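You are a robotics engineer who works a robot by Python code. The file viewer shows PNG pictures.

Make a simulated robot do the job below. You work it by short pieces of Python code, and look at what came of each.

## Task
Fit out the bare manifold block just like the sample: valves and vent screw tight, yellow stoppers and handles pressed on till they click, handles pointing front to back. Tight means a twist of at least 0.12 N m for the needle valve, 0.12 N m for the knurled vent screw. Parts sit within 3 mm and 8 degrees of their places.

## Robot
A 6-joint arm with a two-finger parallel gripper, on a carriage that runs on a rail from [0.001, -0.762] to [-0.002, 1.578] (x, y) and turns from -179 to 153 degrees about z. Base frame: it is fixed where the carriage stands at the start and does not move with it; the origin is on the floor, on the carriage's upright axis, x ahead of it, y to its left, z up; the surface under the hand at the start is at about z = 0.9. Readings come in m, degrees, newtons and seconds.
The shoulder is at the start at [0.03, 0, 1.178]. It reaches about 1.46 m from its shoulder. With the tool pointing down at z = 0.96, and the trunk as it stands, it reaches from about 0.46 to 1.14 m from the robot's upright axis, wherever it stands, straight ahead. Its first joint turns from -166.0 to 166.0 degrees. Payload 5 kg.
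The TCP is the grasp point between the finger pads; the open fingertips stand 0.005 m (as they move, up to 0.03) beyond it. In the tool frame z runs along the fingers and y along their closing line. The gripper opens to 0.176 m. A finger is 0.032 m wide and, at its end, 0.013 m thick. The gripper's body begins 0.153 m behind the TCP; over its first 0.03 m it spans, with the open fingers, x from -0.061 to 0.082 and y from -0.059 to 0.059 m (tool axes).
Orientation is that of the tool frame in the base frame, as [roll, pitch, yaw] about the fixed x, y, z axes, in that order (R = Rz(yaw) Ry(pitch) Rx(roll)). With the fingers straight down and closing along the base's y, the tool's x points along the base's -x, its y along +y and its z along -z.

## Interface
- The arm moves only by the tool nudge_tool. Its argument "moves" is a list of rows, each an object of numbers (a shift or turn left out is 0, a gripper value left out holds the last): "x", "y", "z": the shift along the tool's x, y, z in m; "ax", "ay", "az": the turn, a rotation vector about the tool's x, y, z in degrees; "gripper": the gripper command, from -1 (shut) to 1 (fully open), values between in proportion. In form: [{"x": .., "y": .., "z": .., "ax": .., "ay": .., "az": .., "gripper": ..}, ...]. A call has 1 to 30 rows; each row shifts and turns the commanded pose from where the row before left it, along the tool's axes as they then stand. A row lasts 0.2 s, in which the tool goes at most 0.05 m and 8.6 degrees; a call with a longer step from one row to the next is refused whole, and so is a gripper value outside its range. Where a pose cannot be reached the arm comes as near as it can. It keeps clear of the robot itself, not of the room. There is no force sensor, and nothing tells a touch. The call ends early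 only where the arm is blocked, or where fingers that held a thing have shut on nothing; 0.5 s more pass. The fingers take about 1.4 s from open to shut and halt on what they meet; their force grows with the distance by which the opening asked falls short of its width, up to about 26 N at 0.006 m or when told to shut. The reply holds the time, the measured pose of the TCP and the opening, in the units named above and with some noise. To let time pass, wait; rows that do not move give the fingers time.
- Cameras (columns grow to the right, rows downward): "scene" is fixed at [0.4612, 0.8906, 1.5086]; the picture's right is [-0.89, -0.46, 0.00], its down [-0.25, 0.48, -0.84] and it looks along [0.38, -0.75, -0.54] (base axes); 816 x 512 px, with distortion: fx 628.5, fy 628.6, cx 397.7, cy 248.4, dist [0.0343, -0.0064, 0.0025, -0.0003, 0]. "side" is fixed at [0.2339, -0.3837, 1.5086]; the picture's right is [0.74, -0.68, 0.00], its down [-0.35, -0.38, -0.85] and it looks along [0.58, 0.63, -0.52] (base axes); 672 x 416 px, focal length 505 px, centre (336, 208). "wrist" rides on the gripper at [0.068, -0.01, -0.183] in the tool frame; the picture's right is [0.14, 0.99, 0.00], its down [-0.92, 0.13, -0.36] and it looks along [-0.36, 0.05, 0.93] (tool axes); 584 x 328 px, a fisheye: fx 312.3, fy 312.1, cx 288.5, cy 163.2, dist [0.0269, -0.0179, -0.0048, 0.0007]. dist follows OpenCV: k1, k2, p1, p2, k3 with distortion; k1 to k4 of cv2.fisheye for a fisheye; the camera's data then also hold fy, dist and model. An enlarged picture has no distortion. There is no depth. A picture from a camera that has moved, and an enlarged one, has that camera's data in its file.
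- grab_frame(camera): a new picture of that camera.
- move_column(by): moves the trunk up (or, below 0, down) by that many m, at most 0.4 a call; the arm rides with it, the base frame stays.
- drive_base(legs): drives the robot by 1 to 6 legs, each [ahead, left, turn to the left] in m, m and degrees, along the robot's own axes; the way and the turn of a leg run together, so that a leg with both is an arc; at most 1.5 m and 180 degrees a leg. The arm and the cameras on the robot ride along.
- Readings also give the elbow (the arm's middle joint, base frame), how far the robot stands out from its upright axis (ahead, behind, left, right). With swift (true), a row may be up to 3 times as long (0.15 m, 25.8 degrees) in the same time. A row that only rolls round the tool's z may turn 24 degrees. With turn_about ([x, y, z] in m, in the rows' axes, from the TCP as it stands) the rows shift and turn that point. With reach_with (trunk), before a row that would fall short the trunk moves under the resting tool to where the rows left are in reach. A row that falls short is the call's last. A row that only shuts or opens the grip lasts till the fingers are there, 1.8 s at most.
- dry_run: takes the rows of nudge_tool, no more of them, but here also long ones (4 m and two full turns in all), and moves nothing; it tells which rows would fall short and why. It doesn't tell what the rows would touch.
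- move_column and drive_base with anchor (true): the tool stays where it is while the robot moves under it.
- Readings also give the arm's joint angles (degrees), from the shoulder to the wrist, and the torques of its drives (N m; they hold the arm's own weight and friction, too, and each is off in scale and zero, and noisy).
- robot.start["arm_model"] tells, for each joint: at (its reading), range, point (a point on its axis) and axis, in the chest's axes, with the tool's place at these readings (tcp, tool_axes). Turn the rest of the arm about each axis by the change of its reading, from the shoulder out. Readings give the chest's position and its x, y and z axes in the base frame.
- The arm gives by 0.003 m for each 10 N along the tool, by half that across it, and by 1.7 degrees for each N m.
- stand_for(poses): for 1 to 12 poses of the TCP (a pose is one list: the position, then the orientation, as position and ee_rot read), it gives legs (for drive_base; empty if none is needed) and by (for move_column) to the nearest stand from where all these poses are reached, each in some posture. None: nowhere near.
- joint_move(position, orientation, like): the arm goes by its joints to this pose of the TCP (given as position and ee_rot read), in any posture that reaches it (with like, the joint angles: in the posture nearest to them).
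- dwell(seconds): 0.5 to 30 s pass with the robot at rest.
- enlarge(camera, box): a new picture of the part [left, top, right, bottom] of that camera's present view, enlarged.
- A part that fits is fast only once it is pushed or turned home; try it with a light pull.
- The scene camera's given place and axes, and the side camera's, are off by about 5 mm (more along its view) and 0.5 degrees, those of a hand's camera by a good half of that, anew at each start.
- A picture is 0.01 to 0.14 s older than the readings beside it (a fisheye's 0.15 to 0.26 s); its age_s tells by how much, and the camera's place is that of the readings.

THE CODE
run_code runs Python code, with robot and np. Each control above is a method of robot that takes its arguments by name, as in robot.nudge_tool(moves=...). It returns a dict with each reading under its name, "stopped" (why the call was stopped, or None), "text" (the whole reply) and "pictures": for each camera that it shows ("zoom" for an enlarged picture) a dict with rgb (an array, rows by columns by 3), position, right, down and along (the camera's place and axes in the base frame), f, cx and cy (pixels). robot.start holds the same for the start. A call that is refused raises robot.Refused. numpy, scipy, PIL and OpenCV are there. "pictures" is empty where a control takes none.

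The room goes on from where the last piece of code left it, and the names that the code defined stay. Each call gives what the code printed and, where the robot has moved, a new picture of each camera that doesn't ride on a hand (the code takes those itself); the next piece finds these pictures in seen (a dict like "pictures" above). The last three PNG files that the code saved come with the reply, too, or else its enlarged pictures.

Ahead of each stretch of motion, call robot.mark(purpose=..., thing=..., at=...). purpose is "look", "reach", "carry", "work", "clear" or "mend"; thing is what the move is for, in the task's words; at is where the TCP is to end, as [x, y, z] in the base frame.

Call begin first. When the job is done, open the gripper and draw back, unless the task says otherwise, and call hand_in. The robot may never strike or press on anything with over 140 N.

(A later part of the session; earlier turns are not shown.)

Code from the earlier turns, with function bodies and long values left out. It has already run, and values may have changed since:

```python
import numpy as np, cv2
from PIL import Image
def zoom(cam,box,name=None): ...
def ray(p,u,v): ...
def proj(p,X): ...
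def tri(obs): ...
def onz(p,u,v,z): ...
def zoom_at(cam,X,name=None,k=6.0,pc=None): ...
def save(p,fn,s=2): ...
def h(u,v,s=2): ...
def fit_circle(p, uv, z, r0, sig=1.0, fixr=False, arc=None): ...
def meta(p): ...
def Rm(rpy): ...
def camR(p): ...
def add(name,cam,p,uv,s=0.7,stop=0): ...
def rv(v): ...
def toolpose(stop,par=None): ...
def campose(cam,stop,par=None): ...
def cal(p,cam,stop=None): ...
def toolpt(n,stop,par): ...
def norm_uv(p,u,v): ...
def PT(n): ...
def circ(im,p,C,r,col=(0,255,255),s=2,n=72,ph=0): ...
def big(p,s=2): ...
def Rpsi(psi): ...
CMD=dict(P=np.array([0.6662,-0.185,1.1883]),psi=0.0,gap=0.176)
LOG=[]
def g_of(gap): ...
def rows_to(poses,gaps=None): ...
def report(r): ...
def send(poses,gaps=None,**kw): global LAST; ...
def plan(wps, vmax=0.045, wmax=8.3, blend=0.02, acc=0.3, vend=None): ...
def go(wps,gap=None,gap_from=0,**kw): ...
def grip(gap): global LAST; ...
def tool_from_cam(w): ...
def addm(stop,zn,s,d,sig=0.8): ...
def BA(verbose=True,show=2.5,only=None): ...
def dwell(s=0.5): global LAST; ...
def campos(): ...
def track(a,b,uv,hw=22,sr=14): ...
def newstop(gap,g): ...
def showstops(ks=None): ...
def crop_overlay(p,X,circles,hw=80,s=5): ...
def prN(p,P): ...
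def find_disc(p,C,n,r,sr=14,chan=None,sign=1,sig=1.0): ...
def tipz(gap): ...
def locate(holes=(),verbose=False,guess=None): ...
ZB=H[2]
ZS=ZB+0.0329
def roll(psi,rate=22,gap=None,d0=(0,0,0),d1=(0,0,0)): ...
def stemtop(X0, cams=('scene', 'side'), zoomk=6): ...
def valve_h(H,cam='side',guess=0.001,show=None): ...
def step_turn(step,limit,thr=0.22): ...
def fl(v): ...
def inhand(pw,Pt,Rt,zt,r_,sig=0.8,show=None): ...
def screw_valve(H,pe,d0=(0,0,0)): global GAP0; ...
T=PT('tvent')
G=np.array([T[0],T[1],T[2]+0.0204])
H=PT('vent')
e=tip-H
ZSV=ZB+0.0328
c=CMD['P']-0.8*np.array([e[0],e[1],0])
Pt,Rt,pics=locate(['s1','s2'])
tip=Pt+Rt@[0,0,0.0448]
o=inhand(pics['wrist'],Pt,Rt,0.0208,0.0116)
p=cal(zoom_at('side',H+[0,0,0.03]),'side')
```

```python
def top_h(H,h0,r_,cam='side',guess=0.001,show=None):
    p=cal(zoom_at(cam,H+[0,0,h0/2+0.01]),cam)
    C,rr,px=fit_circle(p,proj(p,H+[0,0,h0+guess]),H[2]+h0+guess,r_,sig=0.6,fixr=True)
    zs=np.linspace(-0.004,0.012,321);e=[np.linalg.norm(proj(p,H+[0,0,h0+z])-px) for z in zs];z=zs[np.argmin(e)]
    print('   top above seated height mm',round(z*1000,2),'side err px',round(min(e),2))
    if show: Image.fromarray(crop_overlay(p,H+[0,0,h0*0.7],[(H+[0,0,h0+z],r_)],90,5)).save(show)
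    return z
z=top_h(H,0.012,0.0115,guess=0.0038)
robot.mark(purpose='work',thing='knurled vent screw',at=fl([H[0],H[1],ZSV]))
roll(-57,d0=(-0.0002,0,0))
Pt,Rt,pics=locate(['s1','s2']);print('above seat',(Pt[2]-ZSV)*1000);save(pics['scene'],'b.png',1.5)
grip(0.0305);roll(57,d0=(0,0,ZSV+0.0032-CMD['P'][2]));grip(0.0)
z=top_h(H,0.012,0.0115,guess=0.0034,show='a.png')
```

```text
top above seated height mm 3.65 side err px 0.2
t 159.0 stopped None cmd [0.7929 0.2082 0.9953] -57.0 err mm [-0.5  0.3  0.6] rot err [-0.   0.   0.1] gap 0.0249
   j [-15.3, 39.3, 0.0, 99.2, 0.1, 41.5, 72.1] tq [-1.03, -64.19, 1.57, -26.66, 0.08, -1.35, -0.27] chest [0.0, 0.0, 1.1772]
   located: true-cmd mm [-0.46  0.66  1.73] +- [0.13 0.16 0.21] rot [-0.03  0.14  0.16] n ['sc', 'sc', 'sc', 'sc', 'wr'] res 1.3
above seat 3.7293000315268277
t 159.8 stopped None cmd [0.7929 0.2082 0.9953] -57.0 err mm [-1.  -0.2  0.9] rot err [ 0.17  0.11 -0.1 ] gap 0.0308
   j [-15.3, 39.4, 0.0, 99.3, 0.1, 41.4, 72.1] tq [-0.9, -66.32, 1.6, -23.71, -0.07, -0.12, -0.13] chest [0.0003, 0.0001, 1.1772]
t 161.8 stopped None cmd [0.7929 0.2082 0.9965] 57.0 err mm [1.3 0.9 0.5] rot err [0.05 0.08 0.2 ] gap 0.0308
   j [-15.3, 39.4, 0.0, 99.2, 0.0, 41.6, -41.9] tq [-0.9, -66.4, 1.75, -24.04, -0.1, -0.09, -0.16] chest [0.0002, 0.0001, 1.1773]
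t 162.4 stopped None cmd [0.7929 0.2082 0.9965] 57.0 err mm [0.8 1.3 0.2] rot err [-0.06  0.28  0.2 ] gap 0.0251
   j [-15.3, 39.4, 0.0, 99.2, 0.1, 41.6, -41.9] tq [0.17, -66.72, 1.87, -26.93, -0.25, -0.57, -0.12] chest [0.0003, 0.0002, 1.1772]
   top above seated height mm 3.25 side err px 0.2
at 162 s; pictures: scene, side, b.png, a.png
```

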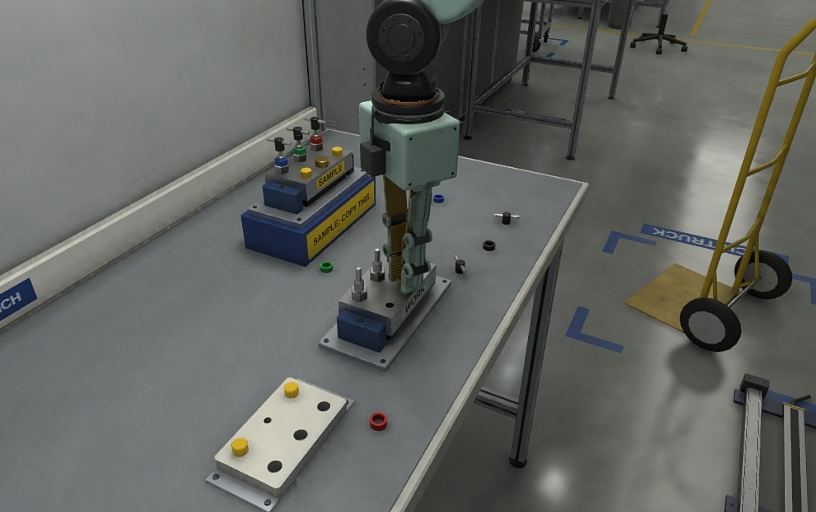

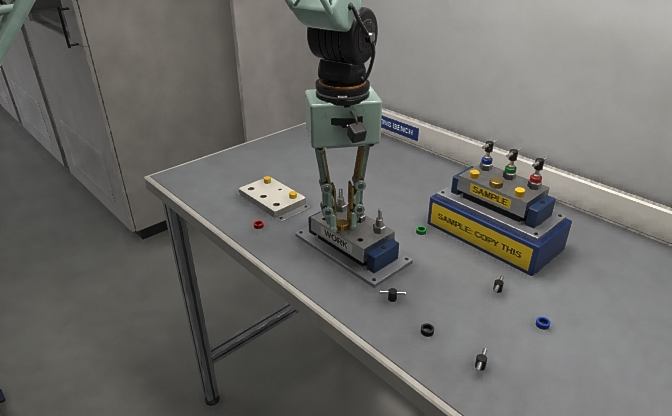

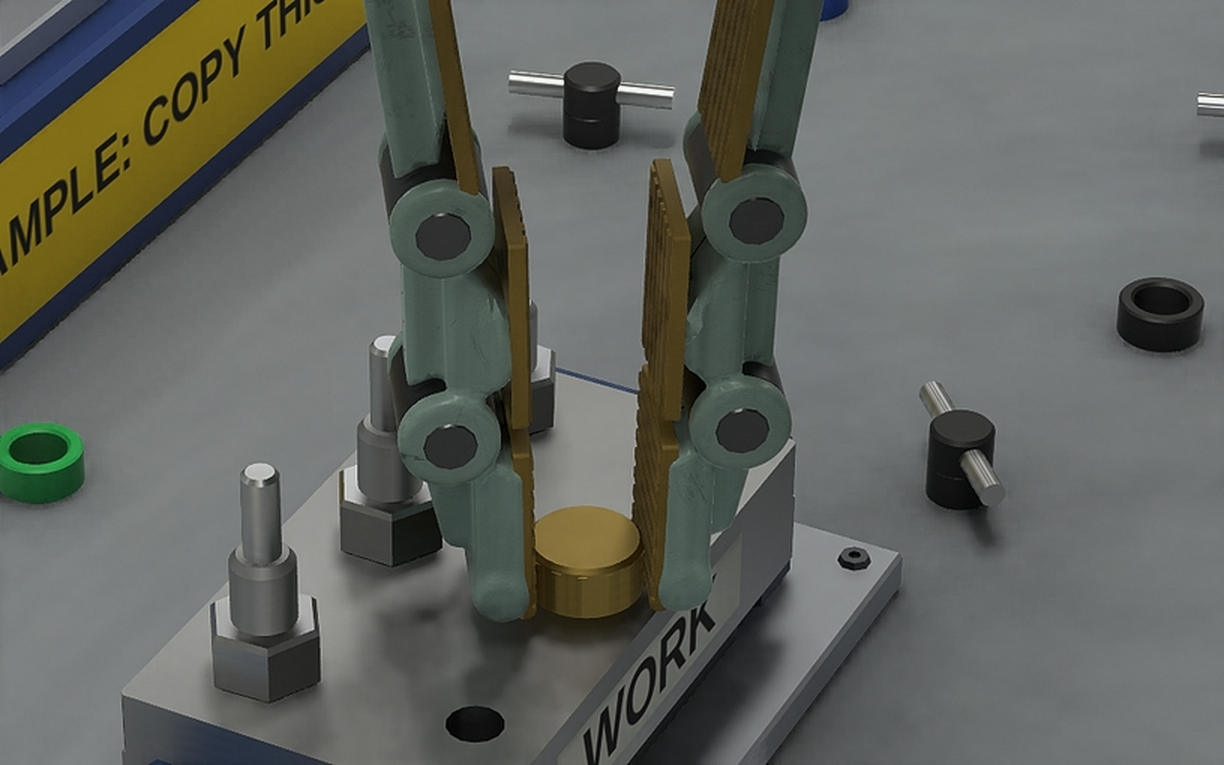

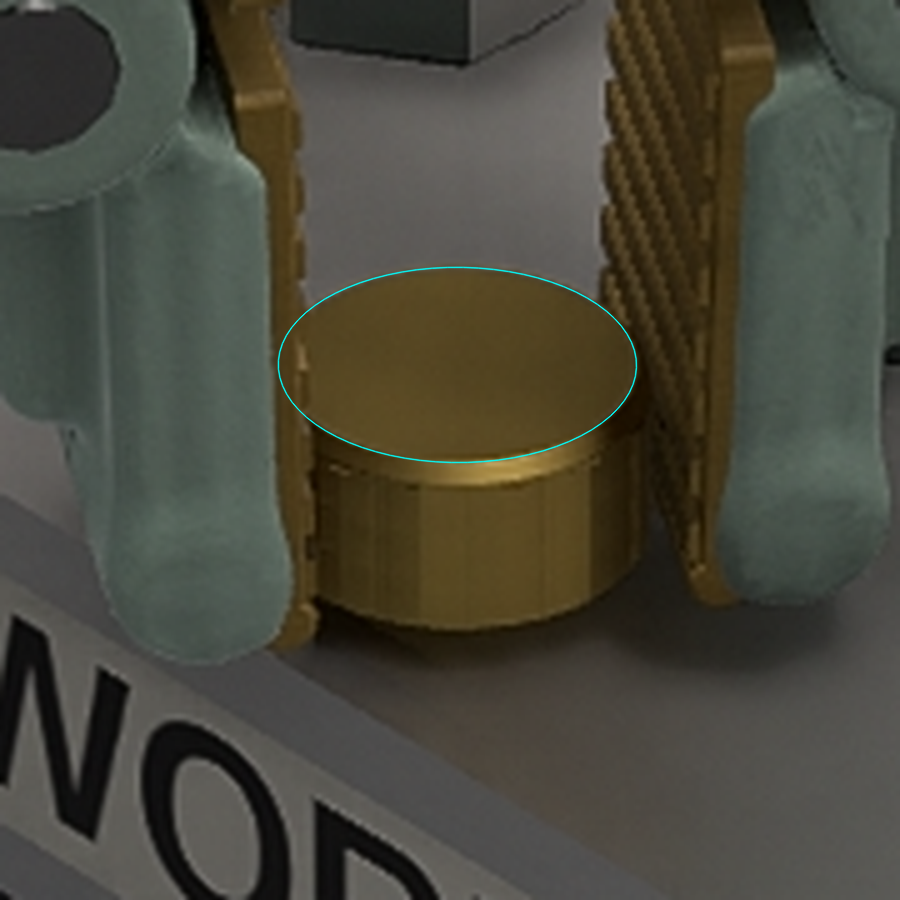

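```python
done=112
for i in range(8):
    r=roll(-57,d0=(0,0.0002 if i==0 else 0,-0.0004));done+=114
    grip(0.0305);roll(57);g=grip(0.0)['finger_gap']
    z2=top_h(H,0.012,0.0115,guess=z-0.0004,show='a.png');print('== done',done)
    ok=0.0002<z-z2<0.0006;z=z2
    if not ok or z<0.0003: break
```

```text
0, 99.0, -0.3, 41.7, 72.5] tq [-1.18, -66.59, 1.85, -24.5, -0.13, -0.13, -0.05] chest [0.0003, 0.0001, 1.1772]
t 167.2 stopped None cmd [0.7929 0.2084 0.9961] 57.0 err mm [ 1.4  0.8 -0.3] rot err [ 0.11 -0.19  0.2 ] gap 0.031
   j [-15.3, 39.3, 0.0, 99.5, 0.0, 41.0, -42.0] tq [-0.59, -66.16, 1.9, -24.82, -0.04, -0.17, 0.14] chest [0.0002, 0.0001, 1.1772]
t 168.0 stopped None cmd [0.7929 0.2084 0.9961] 57.0 err mm [ 0.7  0.8 -1.4] rot err [ 0.11 -0.19  0.2 ] gap 0.0249
   j [-15.3, 39.3, 0.0, 99.5, 0.1, 41.1, -42.1] tq [0.49, -66.66, 1.45, -26.83, -0.4, -0.63, -0.14] chest [0.0002, 0.0002, 1.1772]
   top above seated height mm 2.85 side err px 0.24
== done 226
t 170.0 stopped None cmd [0.7929 0.2084 0.9957] -57.0 err mm [ 0.8  0.3 -1.4] rot err [-0.02  0.22 -0.3 ] gap 0.0249
   j [-15.3, 39.5, 0.0, 99.2, 0.1, 41.5, 72.4] tq [-1.65, -65.14, 1.55, -27.13, 0.07, -1.07, -0.33] chest [0.0001, 0.0, 1.1773]
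t 171.0 stopped None cmd [0.7929 0.2084 0.9957] -57.0 err mm [ 0.5 -0.3 -0.9] rot err [0.03 0.14 0.  ] gap 0.0309
   j [-15.3, 39.5, 0.0, 99.1, 0.1, 41.5, 72.3] tq [-0.61, -66.16, 2.24, -24.7, 0.0, 0.09, -0.13] chest [0.0003, 0.0001, 1.1772]
t 173.0 stopped None cmd [0.7929 0.2084 0.9957] 57.0 err mm [ 0.9  1.8 -0.6] rot err [-0.08  0.05  0.4 ] gap 0.0309
   j [-15.3, 39.4, 0.0, 99.3, 0.0, 41.4, -41.9] tq [-0.61, -65.9, 2.1, -24.29, -0.11, -0.14, 0.04] chest [0.0003, 0.0001, 1.1772]
t 173.5 stopped None cmd [0.7929 0.2084 0.9957] 57.0 err mm [ 0.6  2.  -0.9] rot err [-0.03  0.14  0.4 ] gap 0.0249
   j [-15.3, 39.5, 0.0, 99.3, 0.0, 41.4, -42.0] tq [0.41, -67.56, 1.96, -26.43, -0.24, -0.42, -0.15] chest [0.0003, 0.0001, 1.1772]
   top above seated height mm 2.5 side err px 0.21
== done 340
t 175.5 stopped None cmd [0.7929 0.2084 0.9953] -57.0 err mm [-1.2 -0.4 -0.6] rot err [ 0.14 -0.03  0.1 ] gap 0.0249
   j [-15.2, 39.4, 0.0, 99.4, 0.2, 41.1, 72.1] tq [-0.93, -67.14, 1.91, -25.42, -0.11, 0.02, -0.29] chest [0.0003, 0.0001, 1.1772]
t 176.3 stopped None cmd [0.7929 0.2084 0.9953] -57.0 err mm [-1.1 -0.3 -0.6] rot err [0.08 0.05 0.1 ] gap 0.0306
   j [-15.2, 39.4, 0.0, 99.4, 0.2, 41.2, 72.0] tq [-0.85, -66.37, 1.65, -24.74, -0.02, 0.02, -0.18] chest [0.0003, 0.0001, 1.1772]
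t 178.3 stopped None cmd [0.7929 0.2084 0.9953] 57.0 err mm [-0.   1.1 -0.5] rot err [-0.03  0.14  0.3 ] gap 0.0306
   j [-15.3, 39.5, 0.0, 99.1, 0.1, 41.6, -42.0] tq [-0.85, -66.77, 2.09, -25.05, -0.08, 0.1, 0.05] chest [0.0004, 0.0001, 1.1772]
t 178.8 stopped None cmd [0.7929 0.2084 0.9953] 57.0 err mm [-0.5  1.4 -0.6] rot err [-0.11  0.19  0.3 ] gap 0.0249
   j [-15.3, 39.5, 0.0, 99.1, 0.1, 41.6, -42.1] tq [0.11, -66.84, 2.1, -26.37, -0.25, -0.35, -0.16] chest [0.0003, 0.0001, 1.1772]
   top above seated height mm 2.1 side err px 0.12
== done 454
t 180.8 stopped None cmd [0.7929 0.2084 0.9949] -57.0 err mm [-0.1  0.4 -0.4] rot err [-0.05  0.08 -0.  ] gap 0.0249
   j [-15.3, 39.4, 0.0, 99.4, -0.2, 41.2, 72.4] tq [-0.97, -66.73, 1.75, -25.1, -0.23, -0.75, -0.07] chest [0.0004, 0.0001, 1.1772]
t 181.4 stopped None cmd [0.7929 0.2084 0.9949] -57.0 err mm [-0.   0.4 -0.4] rot err [ 0.05 -0.08 -0.1 ] gap 0.0302
   j [-15.3, 39.4, 0.0, 99.4, 0.1, 41.1, 72.2] tq [-0.91, -66.16, 1.66, -24.66, -0.11, 0.0, -0.1] chest [0.0003, 0.0001, 1.1772]
t 183.4 stopped None cmd [0.7929 0.2084 0.9949] 57.0 err mm [ 0.7 -0.   0.6] rot err [0.11 0.17 0.3 ] gap 0.0302
   j [-15.3, 39.5, 0.0, 99.2, 0.2, 41.5, -42.1] tq [-0.69, -66.31, 1.8, -24.51, -0.1, -0.05, 0.0] chest [0.0003, 0.0001, 1.1772]
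t 183.9 stopped None cmd [0.7929 0.2084 0.9949] 57.0 err mm [0.5 0.1 0.5] rot err [0.11 0.17 0.3 ] gap 0.0249
   j [-15.3, 39.5, 0.0, 99.2, 0.2, 41.5, -42.1] tq [-0.24, -66.28, 1.44, -25.67, -0.07, -0.21, -0.09] chest [0.0003, 0.0001, 1.1772]
   top above seated height mm 1.7 side err px 0.25
== done 568
t 185.9 stopped None cmd [0.7929 0.2084 0.9945] -57.0 err mm [-0.3  0.5 -0.8] rot err [ 0.11 -0.17 -0.2 ] gap 0.0249
   j [-15.3, 39.4, 0.0, 99.4, 0.1, 41.1, 72.4] tq [-1.85, -66.45, 2.18, -27.58, 0.46, -0.85, -0.16] chest [0.0002, -0.0001, 1.1772]
t 186.7 stopped None cmd [0.7929 0.2084 0.9945] -57.0 err mm [ 0.5  1.2 -0.6] rot err [ 0.11 -0.17  0.2 ] gap 0.0306
   j [-15.3, 39.5, 0.0, 99.3, 0.0, 41.1, 72.2] tq [-0.37, -66.35, 1.55, -25.02, 0.02, 0.03, -0.15] chest [0.0004, 0.0001, 1.1772]
t 188.7 stopped None cmd [0.7929 0.2084 0.9945] 57.0 err mm [ 0.1 -0.  -1.5] rot err [0.16 0.25 0.4 ] gap 0.0306
   j [-15.2, 39.5, 0.0, 99.2, 0.3, 41.4, -42.4] tq [-0.8, -66.84, 1.53, -24.29, -0.06, -0.01, 0.15] chest [0.0003, 0.0001, 1.1772]
t 189.5 stopped None cmd [0.7929 0.2084 0.9945] 57.0 err mm [-0.   1.1 -0. ] rot err [0.22 0.34 0.4 ] gap 0.0249
   j [-15.2, 39.5, 0.0, 99.2, 0.4, 41.5, -42.4] tq [-0.07, -66.59, 1.69, -26.61, -0.45, -0.89, -0.08] chest [0.0002, 0.0002, 1.1772]
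   top above seated height mm 1.3 side err px 0.19
== done 682
t 191.5 stopped None cmd [0.7929 0.2084 0.9941] -57.0 err mm [-0.   0.8 -0.1] rot err [0.08 0.05 0.2 ] gap 0.0249
   j [-15.2, 39.5, 0.0, 99.4, 0.2, 41.2, 72.0] tq [-0.61, -66.34, 2.19, -24.48, -0.14, -0.36, -0.23] chest [0.0003, 0.0001, 1.1772]
t 192.1 stopped None cmd [0.7929 0.2084 0.9941] -57.0 err mm [-0.   0.8 -0.1] rot err [0.08 0.05 0.2 ] gap 0.0306
   j [-15.3, 39.4, 0.0, 99.4, 0.2, 41.1, 72.0] tq [-0.96, -66.44, 1.79, -24.06, -0.07, -0.12, -0.21] chest [0.0003, 0.0001, 1.1772]
t 194.2 stopped None cmd [0.7929 0.2084 0.9941] 57.0 err mm [ 0.9  1.1 -0.3] rot err [-0.06  0.28  0.3 ] gap 0.0304
   j [-15.2, 39.6, 0.0, 99.1, 0.1, 41.5, -42.2] tq [-0.49, -66.14, 1.58, -23.92, -0.1, -0.12, -0.16] chest [0.0002, 0.0001, 1.1772]
t 195.0 stopped None cmd [0.7929 0.2084 0.9941] 57.0 err mm [ 0.2  1.4 -0.3] rot err [-0.01  0.36  0.3 ] gap 0.0245
   j [-15.2, 39.6, 0.0, 99.1, 0.2, 41.6, -42.3] tq [0.58, -67.6, 1.5, -26.96, -0.54, -0.79, -0.21] chest [0.0002, 0.0002, 1.1772]
   top above seated height mm 0.9 side err px 0.19
== done 796
t 197.0 stopped None cmd [0.7929 0.2084 0.9937] -57.0 err mm [ 0.1  1.2 -0.3] rot err [0.03 0.14 0.  ] gap 0.0245
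   j [-15.3, 39.5, 0.0, 99.3, 0.2, 41.3, 72.1] tq [-0.57, -66.59, 1.75, -27.94, 0.21, -0.91, -0.13] chest [0.0001, 0.0001, 1.1772]
t 197.8 stopped None cmd [0.7929 0.2084 0.9937] -57.0 err mm [ 0.4  1.4 -0.2] rot err [0.11 0.19 0.  ] gap 0.0304
   j [-15.2, 39.6, 0.0, 99.2, 0.2, 41.4, 72.1] tq [-0.7, -67.1, 2.14, -24.23, -0.13, -0.15, -0.13] chest [0.0003, 0.0001, 1.1772]
t 199.9 stopped None cmd [0.7929 0.2084 0.9937] 57.0 err mm [ 0.7  1.2 -0.4] rot err [-0.17  0.11  0.3 ] gap 0.0304
   j [-15.3, 39.6, 0.0, 99.2, -0.1, 41.4, -41.9] tq [-0.41, -65.76, 1.67, -25.09, -0.02, 0.01, 0.08] chest [0.0003, 0.0001, 1.1772]
t 200.7 stopped None cmd [0.7929 0.2084 0.9937] 57.0 err mm [ 0.2  1.4 -0.4] rot err [-0.06  0.28  0.3 ] gap 0.0248
   j [-15.3, 39.6, 0.0, 99.2, 0.0, 41.5, -42.0] tq [-0.07, -66.97, 1.75, -26.7, -0.37, -0.57, -0.1] chest [0.0002, 0.0002, 1.1772]
   top above seated height mm 0.5 side err px 0.22
== done 910
t 202.8 stopped None cmd [0.7929 0.2084 0.9933] -57.0 err mm [ 0.6  0.9 -0.8] rot err [0.06 0.28 0.1 ] gap 0.0248
   j [-15.2, 39.6, 0.0, 99.3, 0.3, 41.4, 71.8] tq [-0.72, -66.54, 1.88, -24.82, -0.54, -0.41, -0.05] chest [0.0004, 0.0, 1.1772]
t 203.6 stopped None cmd [0.7929 0.2084 0.9933] -57.0 err mm [ 1.   0.4 -0.6] rot err [-0.03  0.22  0.1 ] gap 0.0306
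   j [-15.2, 39.6, 0.0, 99.2, 0.2, 41.4, 71.9] tq [-0.86, -66.2, 1.9, -24.52, 0.03, -0.05, -0.17] chest [0.0003, 0.0001, 1.1772]
t 205.6 stopped None cmd [0.7929 0.2084 0.9933] 57.0 err mm [ 1.1  0.6 -0.7] rot err [-0.11  0.19  0.1 ] gap 0.0311
   j [-15.3, 39.6, 0.0, 99.3, -0.2, 41.3, -41.7] tq [-0.67, -66.59, 2.31, -24.21, -0.13, -0.07, 0.05] chest [0.0003, 0.0001, 1.1772]
t 206.1 stopped None cmd [0.7929 0.2084 0.9933] 57.0 err mm [ 0.4  0.9 -0.8] rot err [-0.06  0.28  0.2 ] gap 0.0249
   j [-15.3, 39.6, 0.0, 99.3, -0.1, 41.3, -41.9] tq [0.22, -66.59, 1.71, -27.21, -0.25, -0.63, -0.15] chest [0.0002, 0.0002, 1.1772]
   top above seated height mm 0.1 side err px 0.13
== done 1024
at 206 s; pictures: scene, side, a.png
```

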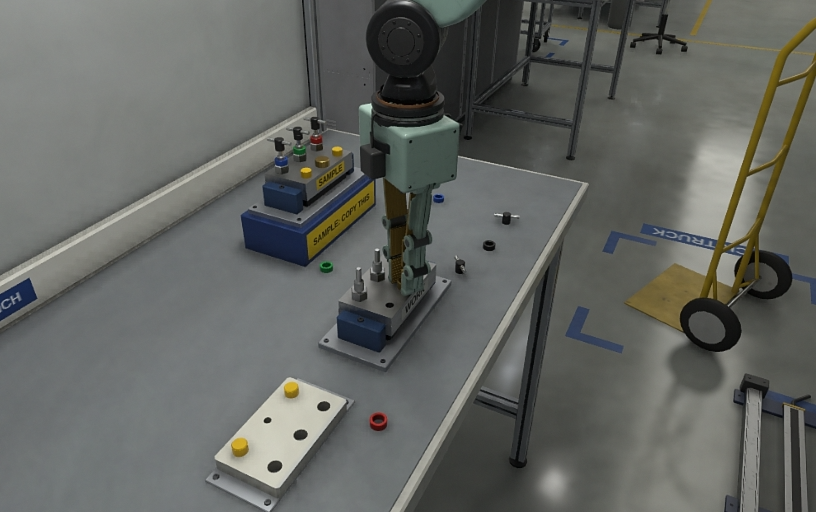

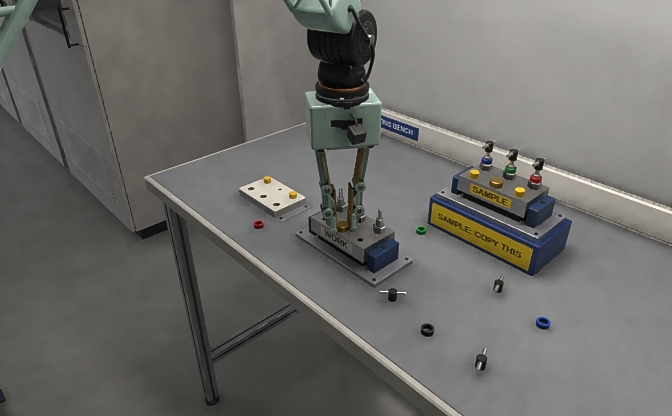

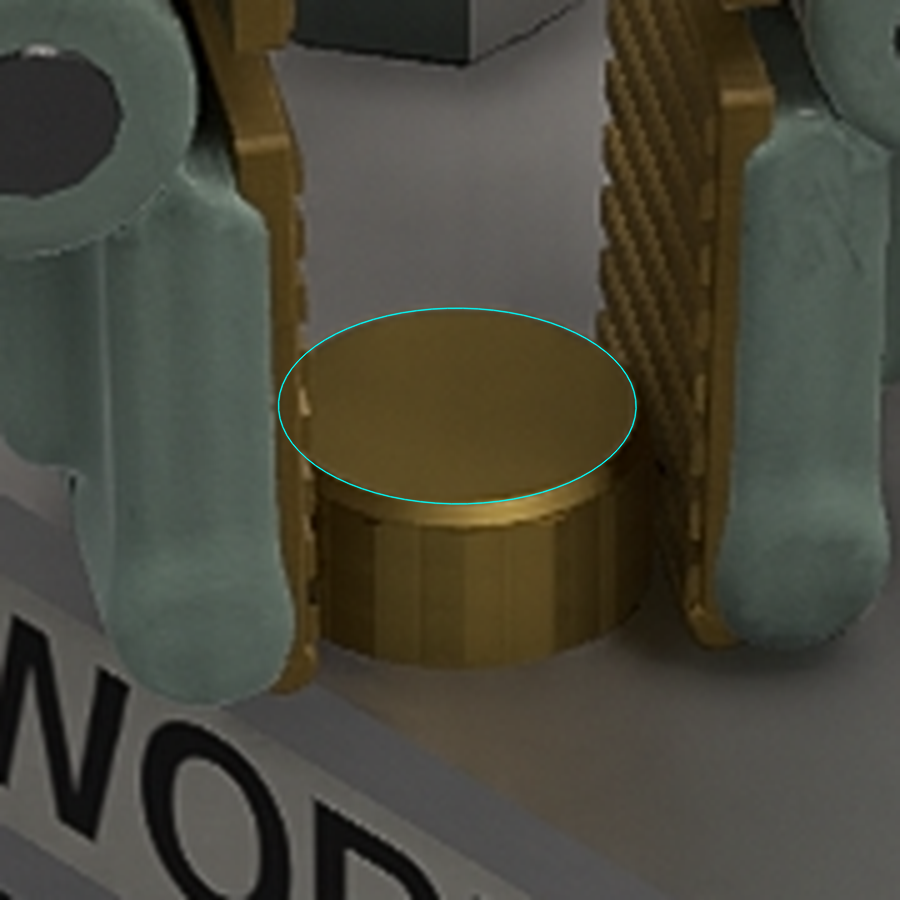

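```python
c=CMD['P'].copy()
send([np.r_[c,57-a] for a in np.cumsum([6,16,18,13,8,5,3,2])]);dwell()
Pt,Rt,pics=locate(['s1','s2'])
save(pics['wrist'],'b.png',1.5)
```

```text
t 208.1 stopped None cmd [0.7929 0.2084 0.9933] -14.0 err mm [ 0.8 -0.4 -1.3] rot err [0.02 0.1  0.6 ] gap 0.0249
   j [-15.3, 39.6, 0.0, 99.2, 0.1, 41.3, 28.7] tq [-0.68, -66.74, 2.06, -24.22, 0.11, -0.15, -0.06] chest [0.0003, 0.0001, 1.1772]
t 208.6 stopped None cmd [0.7929 0.2084 0.9933] -14.0 err mm [ 0.8 -0.4 -1.3] rot err [0.02 0.1  0.6 ] gap 0.0249
   j [-15.3, 39.6, 0.0, 99.2, 0.0, 41.3, 28.7] tq [-1.17, -66.98, 1.8, -24.46, 0.19, 0.01, -0.01] chest [0.0003, 0.0001, 1.1772]
   located: true-cmd mm [ 0.56  0.48 -0.86] +- [0.09 0.09 0.1 ] rot [0.03 0.03 0.57] n ['sc', 'sc', 'sc', 'sc', 'si', 'si', 'si', 'si', 'wr'] res 0.5
at 209 s; pictures: scene, side, b.png
```

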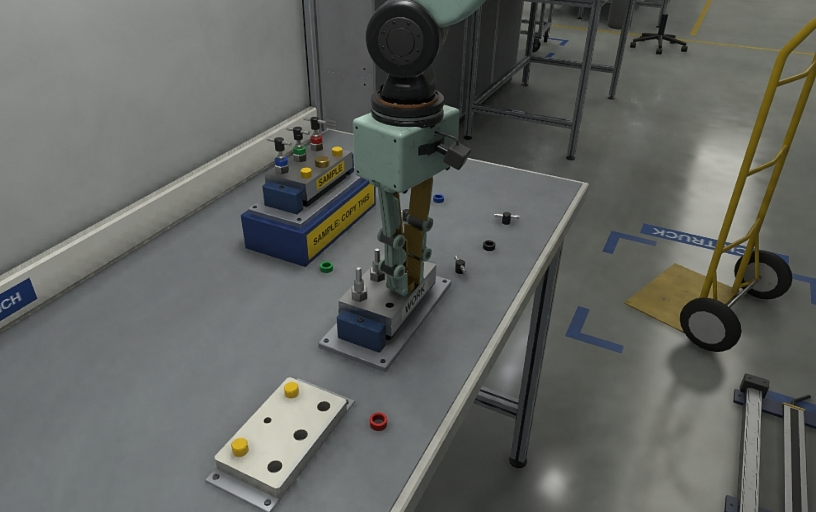

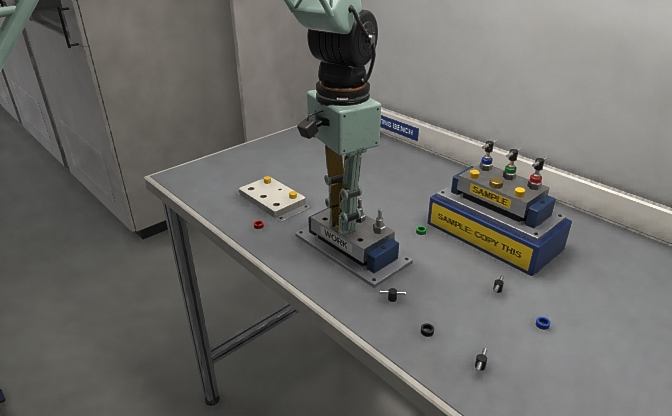

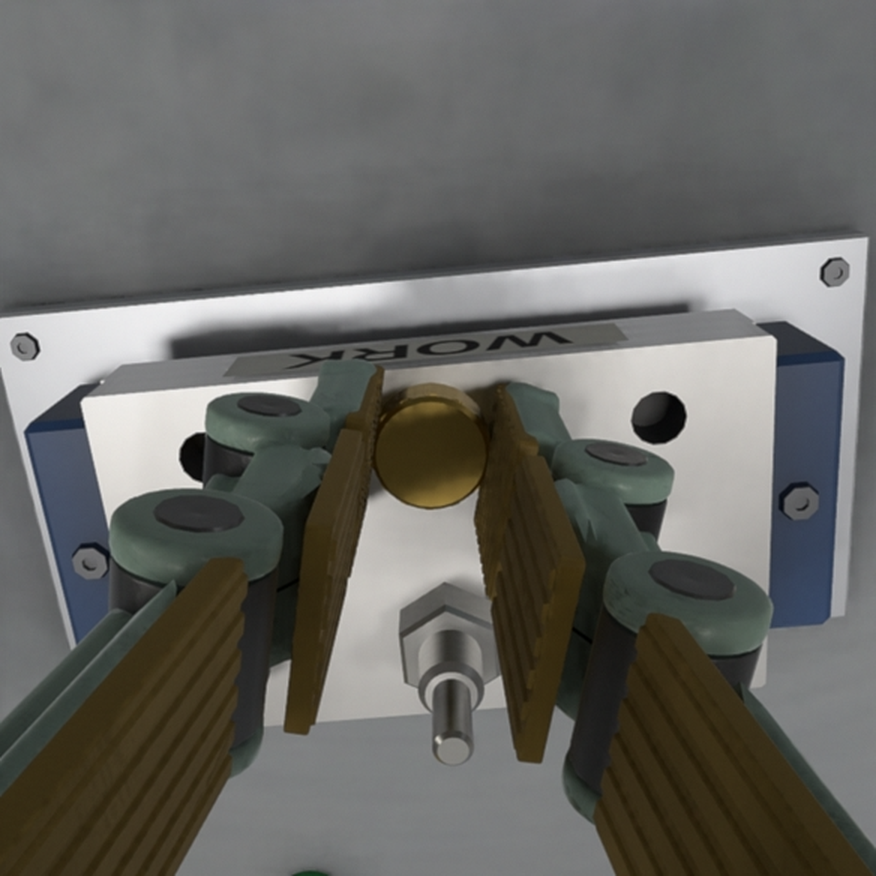

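```python
wa=zoom('wrist',[250,105,324,179]);sa=zoom_at('scene',H+[0,0,0.01])
send([np.r_[c,-14-a] for a in np.cumsum([2,3,3,2])]);dwell()
Pt,Rt,pics=locate(['s1','s2'])
wb=zoom('wrist',[250,105,324,179]);sb=zoom_at('scene',H+[0,0,0.01])
def gam(im,g=0.55): return (255*(im/255.)**g).astype(np.uint8)
save(gam(np.hstack([wa['rgb'],wb['rgb']])),'a.png',1.4)
u,v=proj(cal(sa,'scene'),H+[0,0,0.006]).astype(int)
save(gam(np.hstack([s['rgb'][v-60:v+60,u-60:u+60] for s in(sa,sb)])),'b.png',6)
```

```text
t 209.6 stopped None cmd [0.7929 0.2084 0.9933] -24.0 err mm [ 0.9 -0.6 -1.2] rot err [0.04 0.09 0.7 ] gap 0.0245
   j [-15.3, 39.6, 0.0, 99.2, -0.1, 41.3, 38.6] tq [-0.33, -67.25, 1.61, -24.78, 0.24, 0.07, -0.1] chest [0.0003, 0.0001, 1.1773]
t 210.1 stopped None cmd [0.7929 0.2084 0.9933] -24.0 err mm [ 0.9 -0.6 -1.2] rot err [0.04 0.09 0.7 ] gap 0.0245
   j [-15.3, 39.6, 0.0, 99.2, -0.1, 41.3, 38.6] tq [-1.04, -66.94, 2.04, -24.16, 0.15, -0.02, 0.04] chest [0.0003, 0.0001, 1.1772]
   located: true-cmd mm [ 0.65  0.28 -0.82] +- [0.09 0.1  0.12] rot [0.04 0.08 0.69] n ['sc', 'sc', 'sc', 'sc', 'si', 'si', 'wr'] res 0.6
at 210 s; pictures: scene, side, a.png, b.png
```

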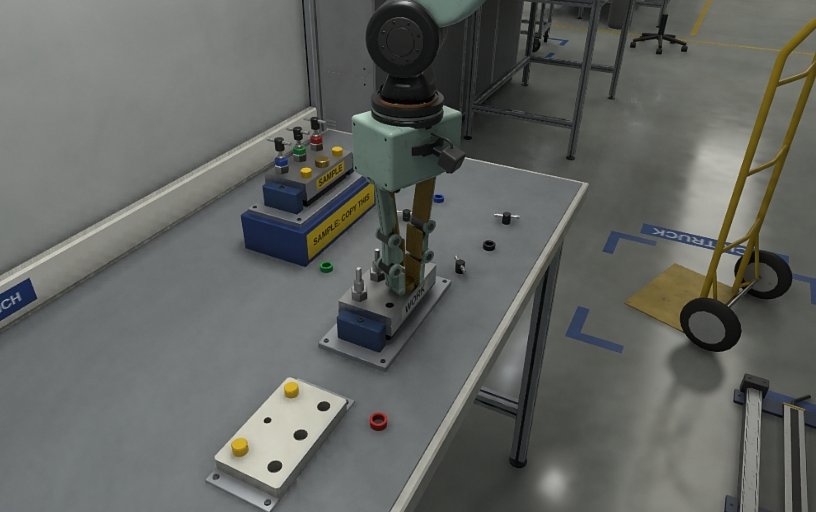

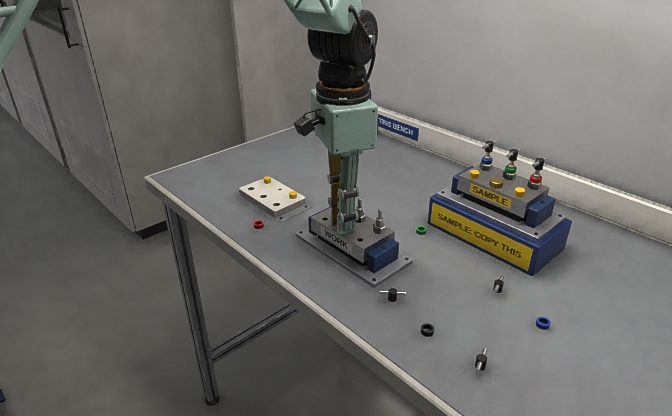

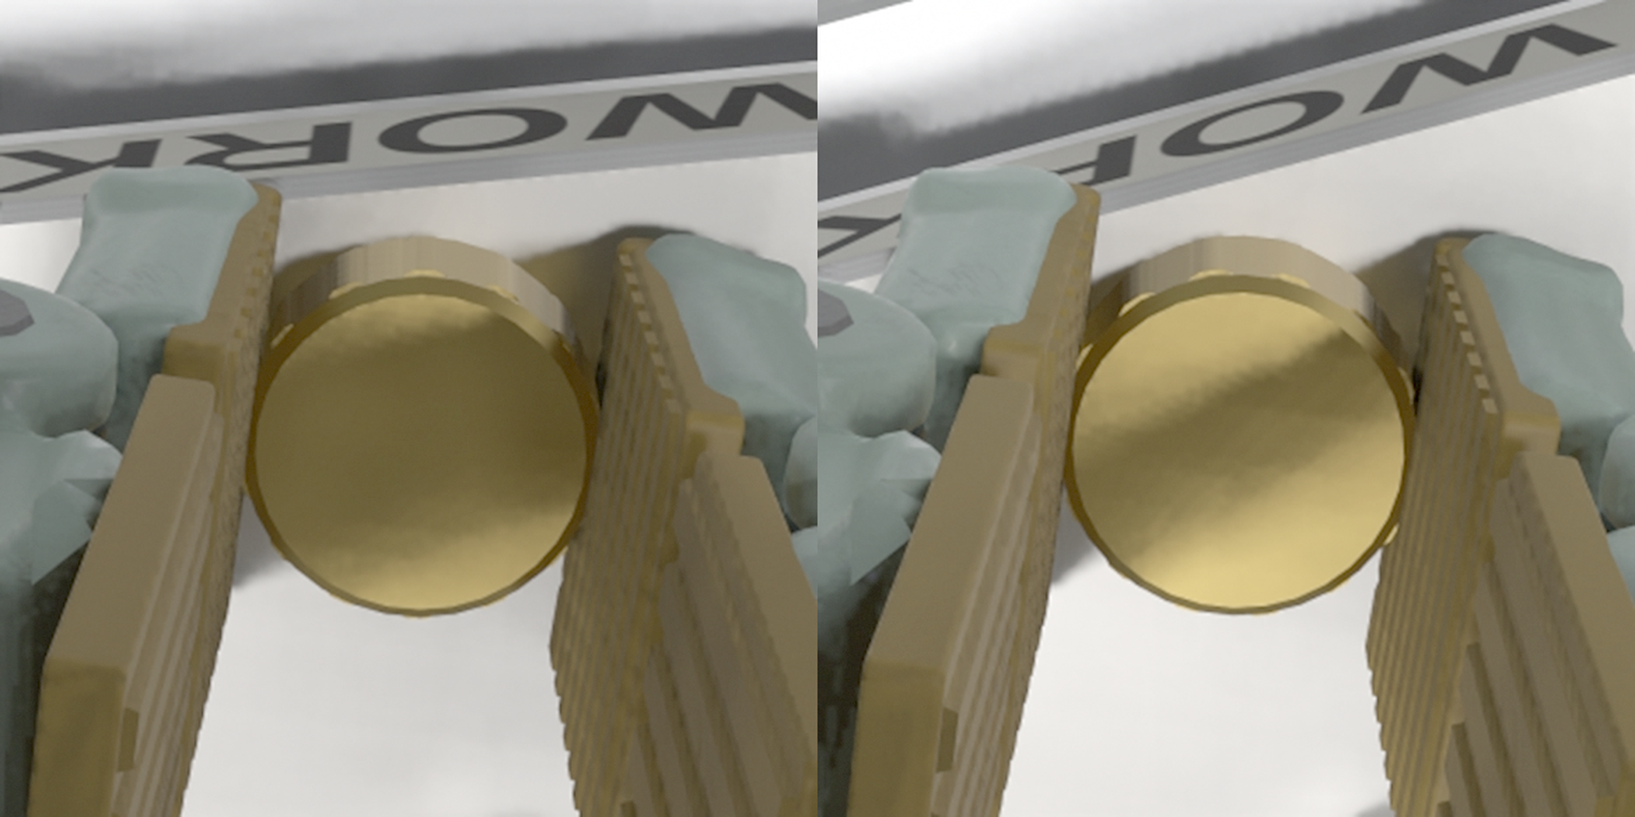

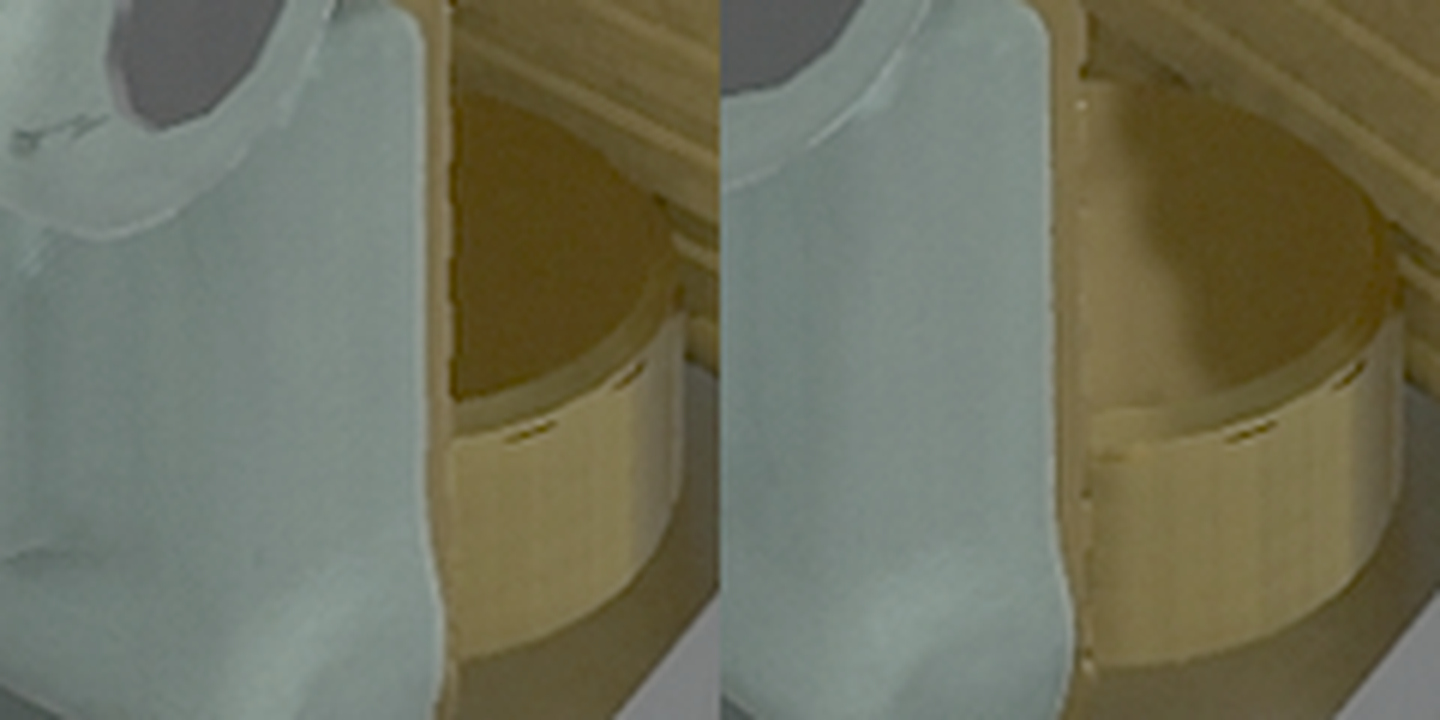

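```python
tq=[dwell()['joint torques'][6] for i in range(3)]
base=[l[1]['joint torques'][6] for i,l in enumerate(LOG[1:],1) if l[0]['gap']>0.02 and np.allclose(l[0]['P'],LOG[i-1][0]['P']) and l[0]['psi']==LOG[i-1][0]['psi']]
print(tq,np.mean(base),np.std(base),len(base))
Pt,Rt,pics=locate(['s1','s2'])
```

```text
t 210.6 stopped None cmd [0.7929 0.2084 0.9933] -24.0 err mm [ 0.8 -0.6 -1.2] rot err [0.04 0.09 0.7 ] gap 0.0245
   j [-15.3, 39.6, 0.0, 99.2, 0.0, 41.3, 38.6] tq [-0.61, -66.95, 1.87, -23.85, 0.15, 0.02, 0.14] chest [0.0003, 0.0001, 1.1772]
t 211.1 stopped None cmd [0.7929 0.2084 0.9933] -24.0 err mm [ 0.8 -0.6 -1.2] rot err [0.04 0.09 0.6 ] gap 0.0245
   j [-15.3, 39.6, 0.0, 99.2, 0.0, 41.3, 38.7] tq [-0.41, -66.18, 1.83, -24.58, 0.05, -0.06, 0.18] chest [0.0003, 0.0001, 1.1772]
t 211.6 stopped None cmd [0.7929 0.2084 0.9933] -24.0 err mm [ 0.8 -0.6 -1.2] rot err [0.04 0.09 0.6 ] gap 0.0245
   j [-15.3, 39.6, 0.0, 99.2, 0.0, 41.3, 38.7] tq [-0.4, -66.27, 1.89, -25.06, 0.26, 0.04, 0.1] chest [0.0003, 0.0001, 1.1772]
[0.14, 0.18, 0.1] -0.13307692307692306 0.03634971492526357 26
   located: true-cmd mm [ 0.63  0.28 -0.79] +- [0.09 0.09 0.12] rot [0.04 0.07 0.59] n ['sc', 'sc', 'sc', 'sc', 'si', 'si', 'wr'] res 0.4
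at 212 s; pictures: scene, side, 309_zoom.png, 310_zoom.png, 311_zoom.png
```

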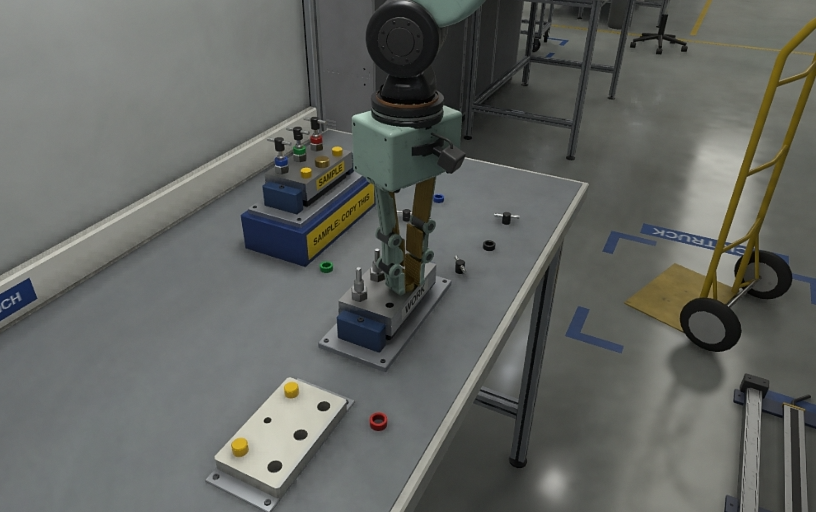

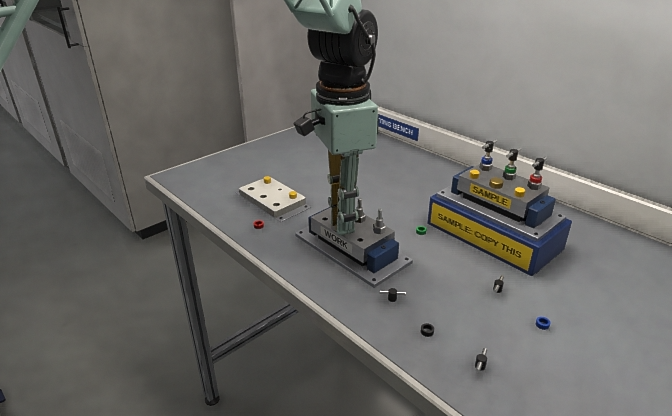

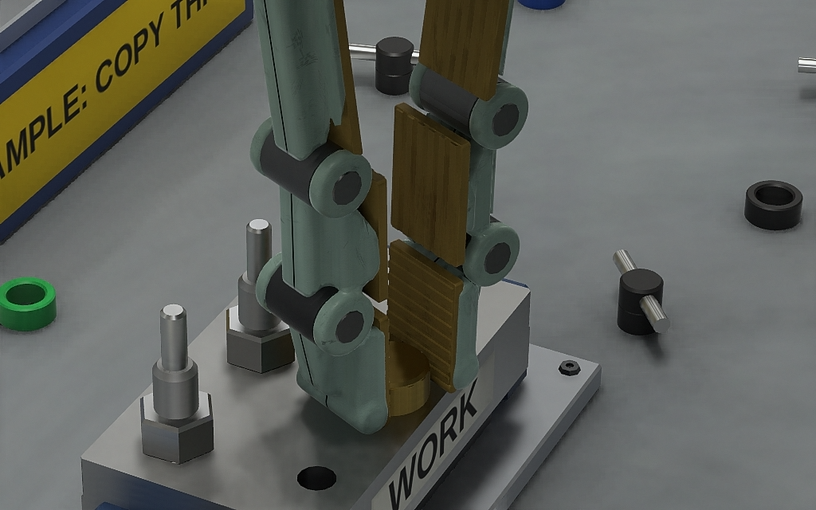

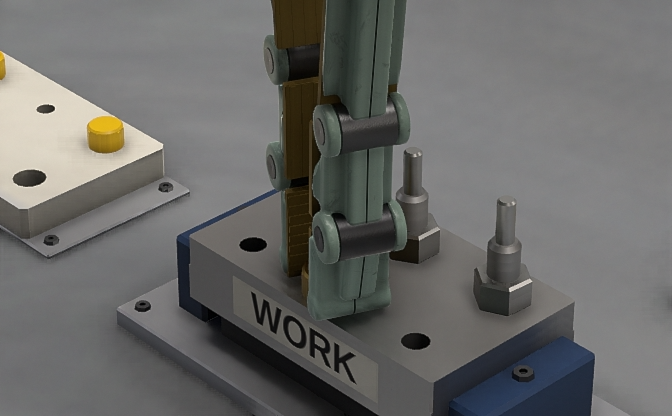

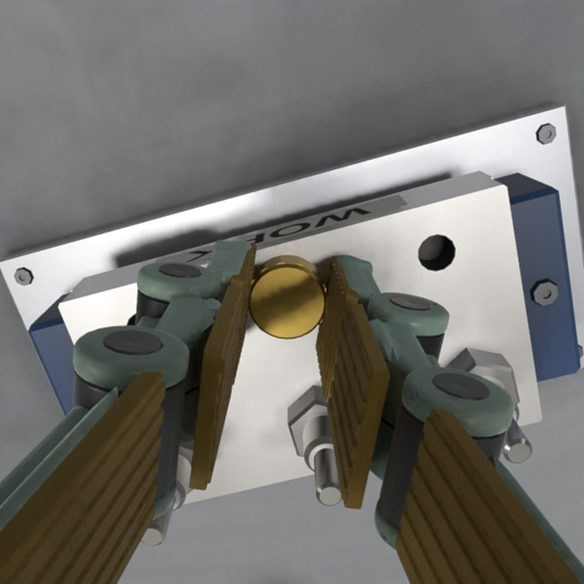

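```python
T=PT('ts2');G=np.array([T[0],T[1],T[2]+0.0207]);c=CMD['P'].copy();print(T)
robot.mark(purpose='clear',thing='knurled vent screw',at=fl([c[0],c[1],1.05]))
grip(0.032)
robot.mark(purpose='reach',thing='yellow stopper',at=fl(G))
go([[c[0],c[1],1.03,-22,0.025],[c[0],c[1]+0.005,1.07,-20],[G[0],G[1],1.04,-10],[G[0]-0.0001,G[1]+0.0003,G[2],-10,0.018]],blend=0.03);dwell()
Pt,Rt,pics=locate()
print('part - tool',(T-Pt)*1000,Rt.T@(T-Pt)*1000)
o=inhand(pics['wrist'],Pt,Rt,(Pt-T)[2],0.008,show='c.png')
top_h(H,0.012,0.0115,guess=0.0,show='a.png')
```

```text
[0.8432 0.4287 0.9306]
t 212.2 stopped None cmd [0.7929 0.2084 0.9933] -24.0 err mm [ 0.9 -0.6 -1.2] rot err [-0.05  0.13  0.3 ] gap 0.0318
   j [-15.3, 39.6, 0.0, 99.2, 0.0, 41.3, 39.1] tq [-0.61, -66.54, 2.62, -24.54, -0.14, -0.05, -0.16] chest [0.0003, 0.0001, 1.1772]
rows 14
t 215.4 stopped None cmd [0.8431 0.429  0.9513] -10.0 err mm [0.2 0.3 0.3] rot err [ 0.08 -0.12 -0.1 ] gap 0.0318
   j [-27.8, 50.8, 0.0, 79.5, 0.2, 49.7, 37.8] tq [-0.81, -77.96, 1.95, -27.11, -0.04, -0.06, -0.09] chest [0.0002, 0.0, 1.1773]
t 215.9 stopped None cmd [0.8431 0.429  0.9513] -10.0 err mm [0.1 0.2 0.3] rot err [ 0.18 -0.13 -0.1 ] gap 0.0318
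   j [-27.8, 50.8, 0.0, 79.5, 0.2, 49.6, 37.8] tq [-0.43, -78.17, 2.14, -27.57, -0.03, -0.02, -0.1] chest [0.0003, 0.0001, 1.1772]
   located: true-cmd mm [0.59 0.11 0.63] +- [0.13 0.13 0.14] rot [ 0.19 -0.17 -0.14] n ['sc', 'sc', 'sc', 'sc', 'si', 'si', 'si', 'si'] res 26.6
part - tool [ -0.4945  -0.407  -21.3289] [ 0.4651 -0.5675 21.3259]
   in hand mm [ 0.34 -0.27 21.33]
   top above seated height mm -0.1 side err px 0.31
at 216 s; pictures: scene, side, c.png, a.png
```

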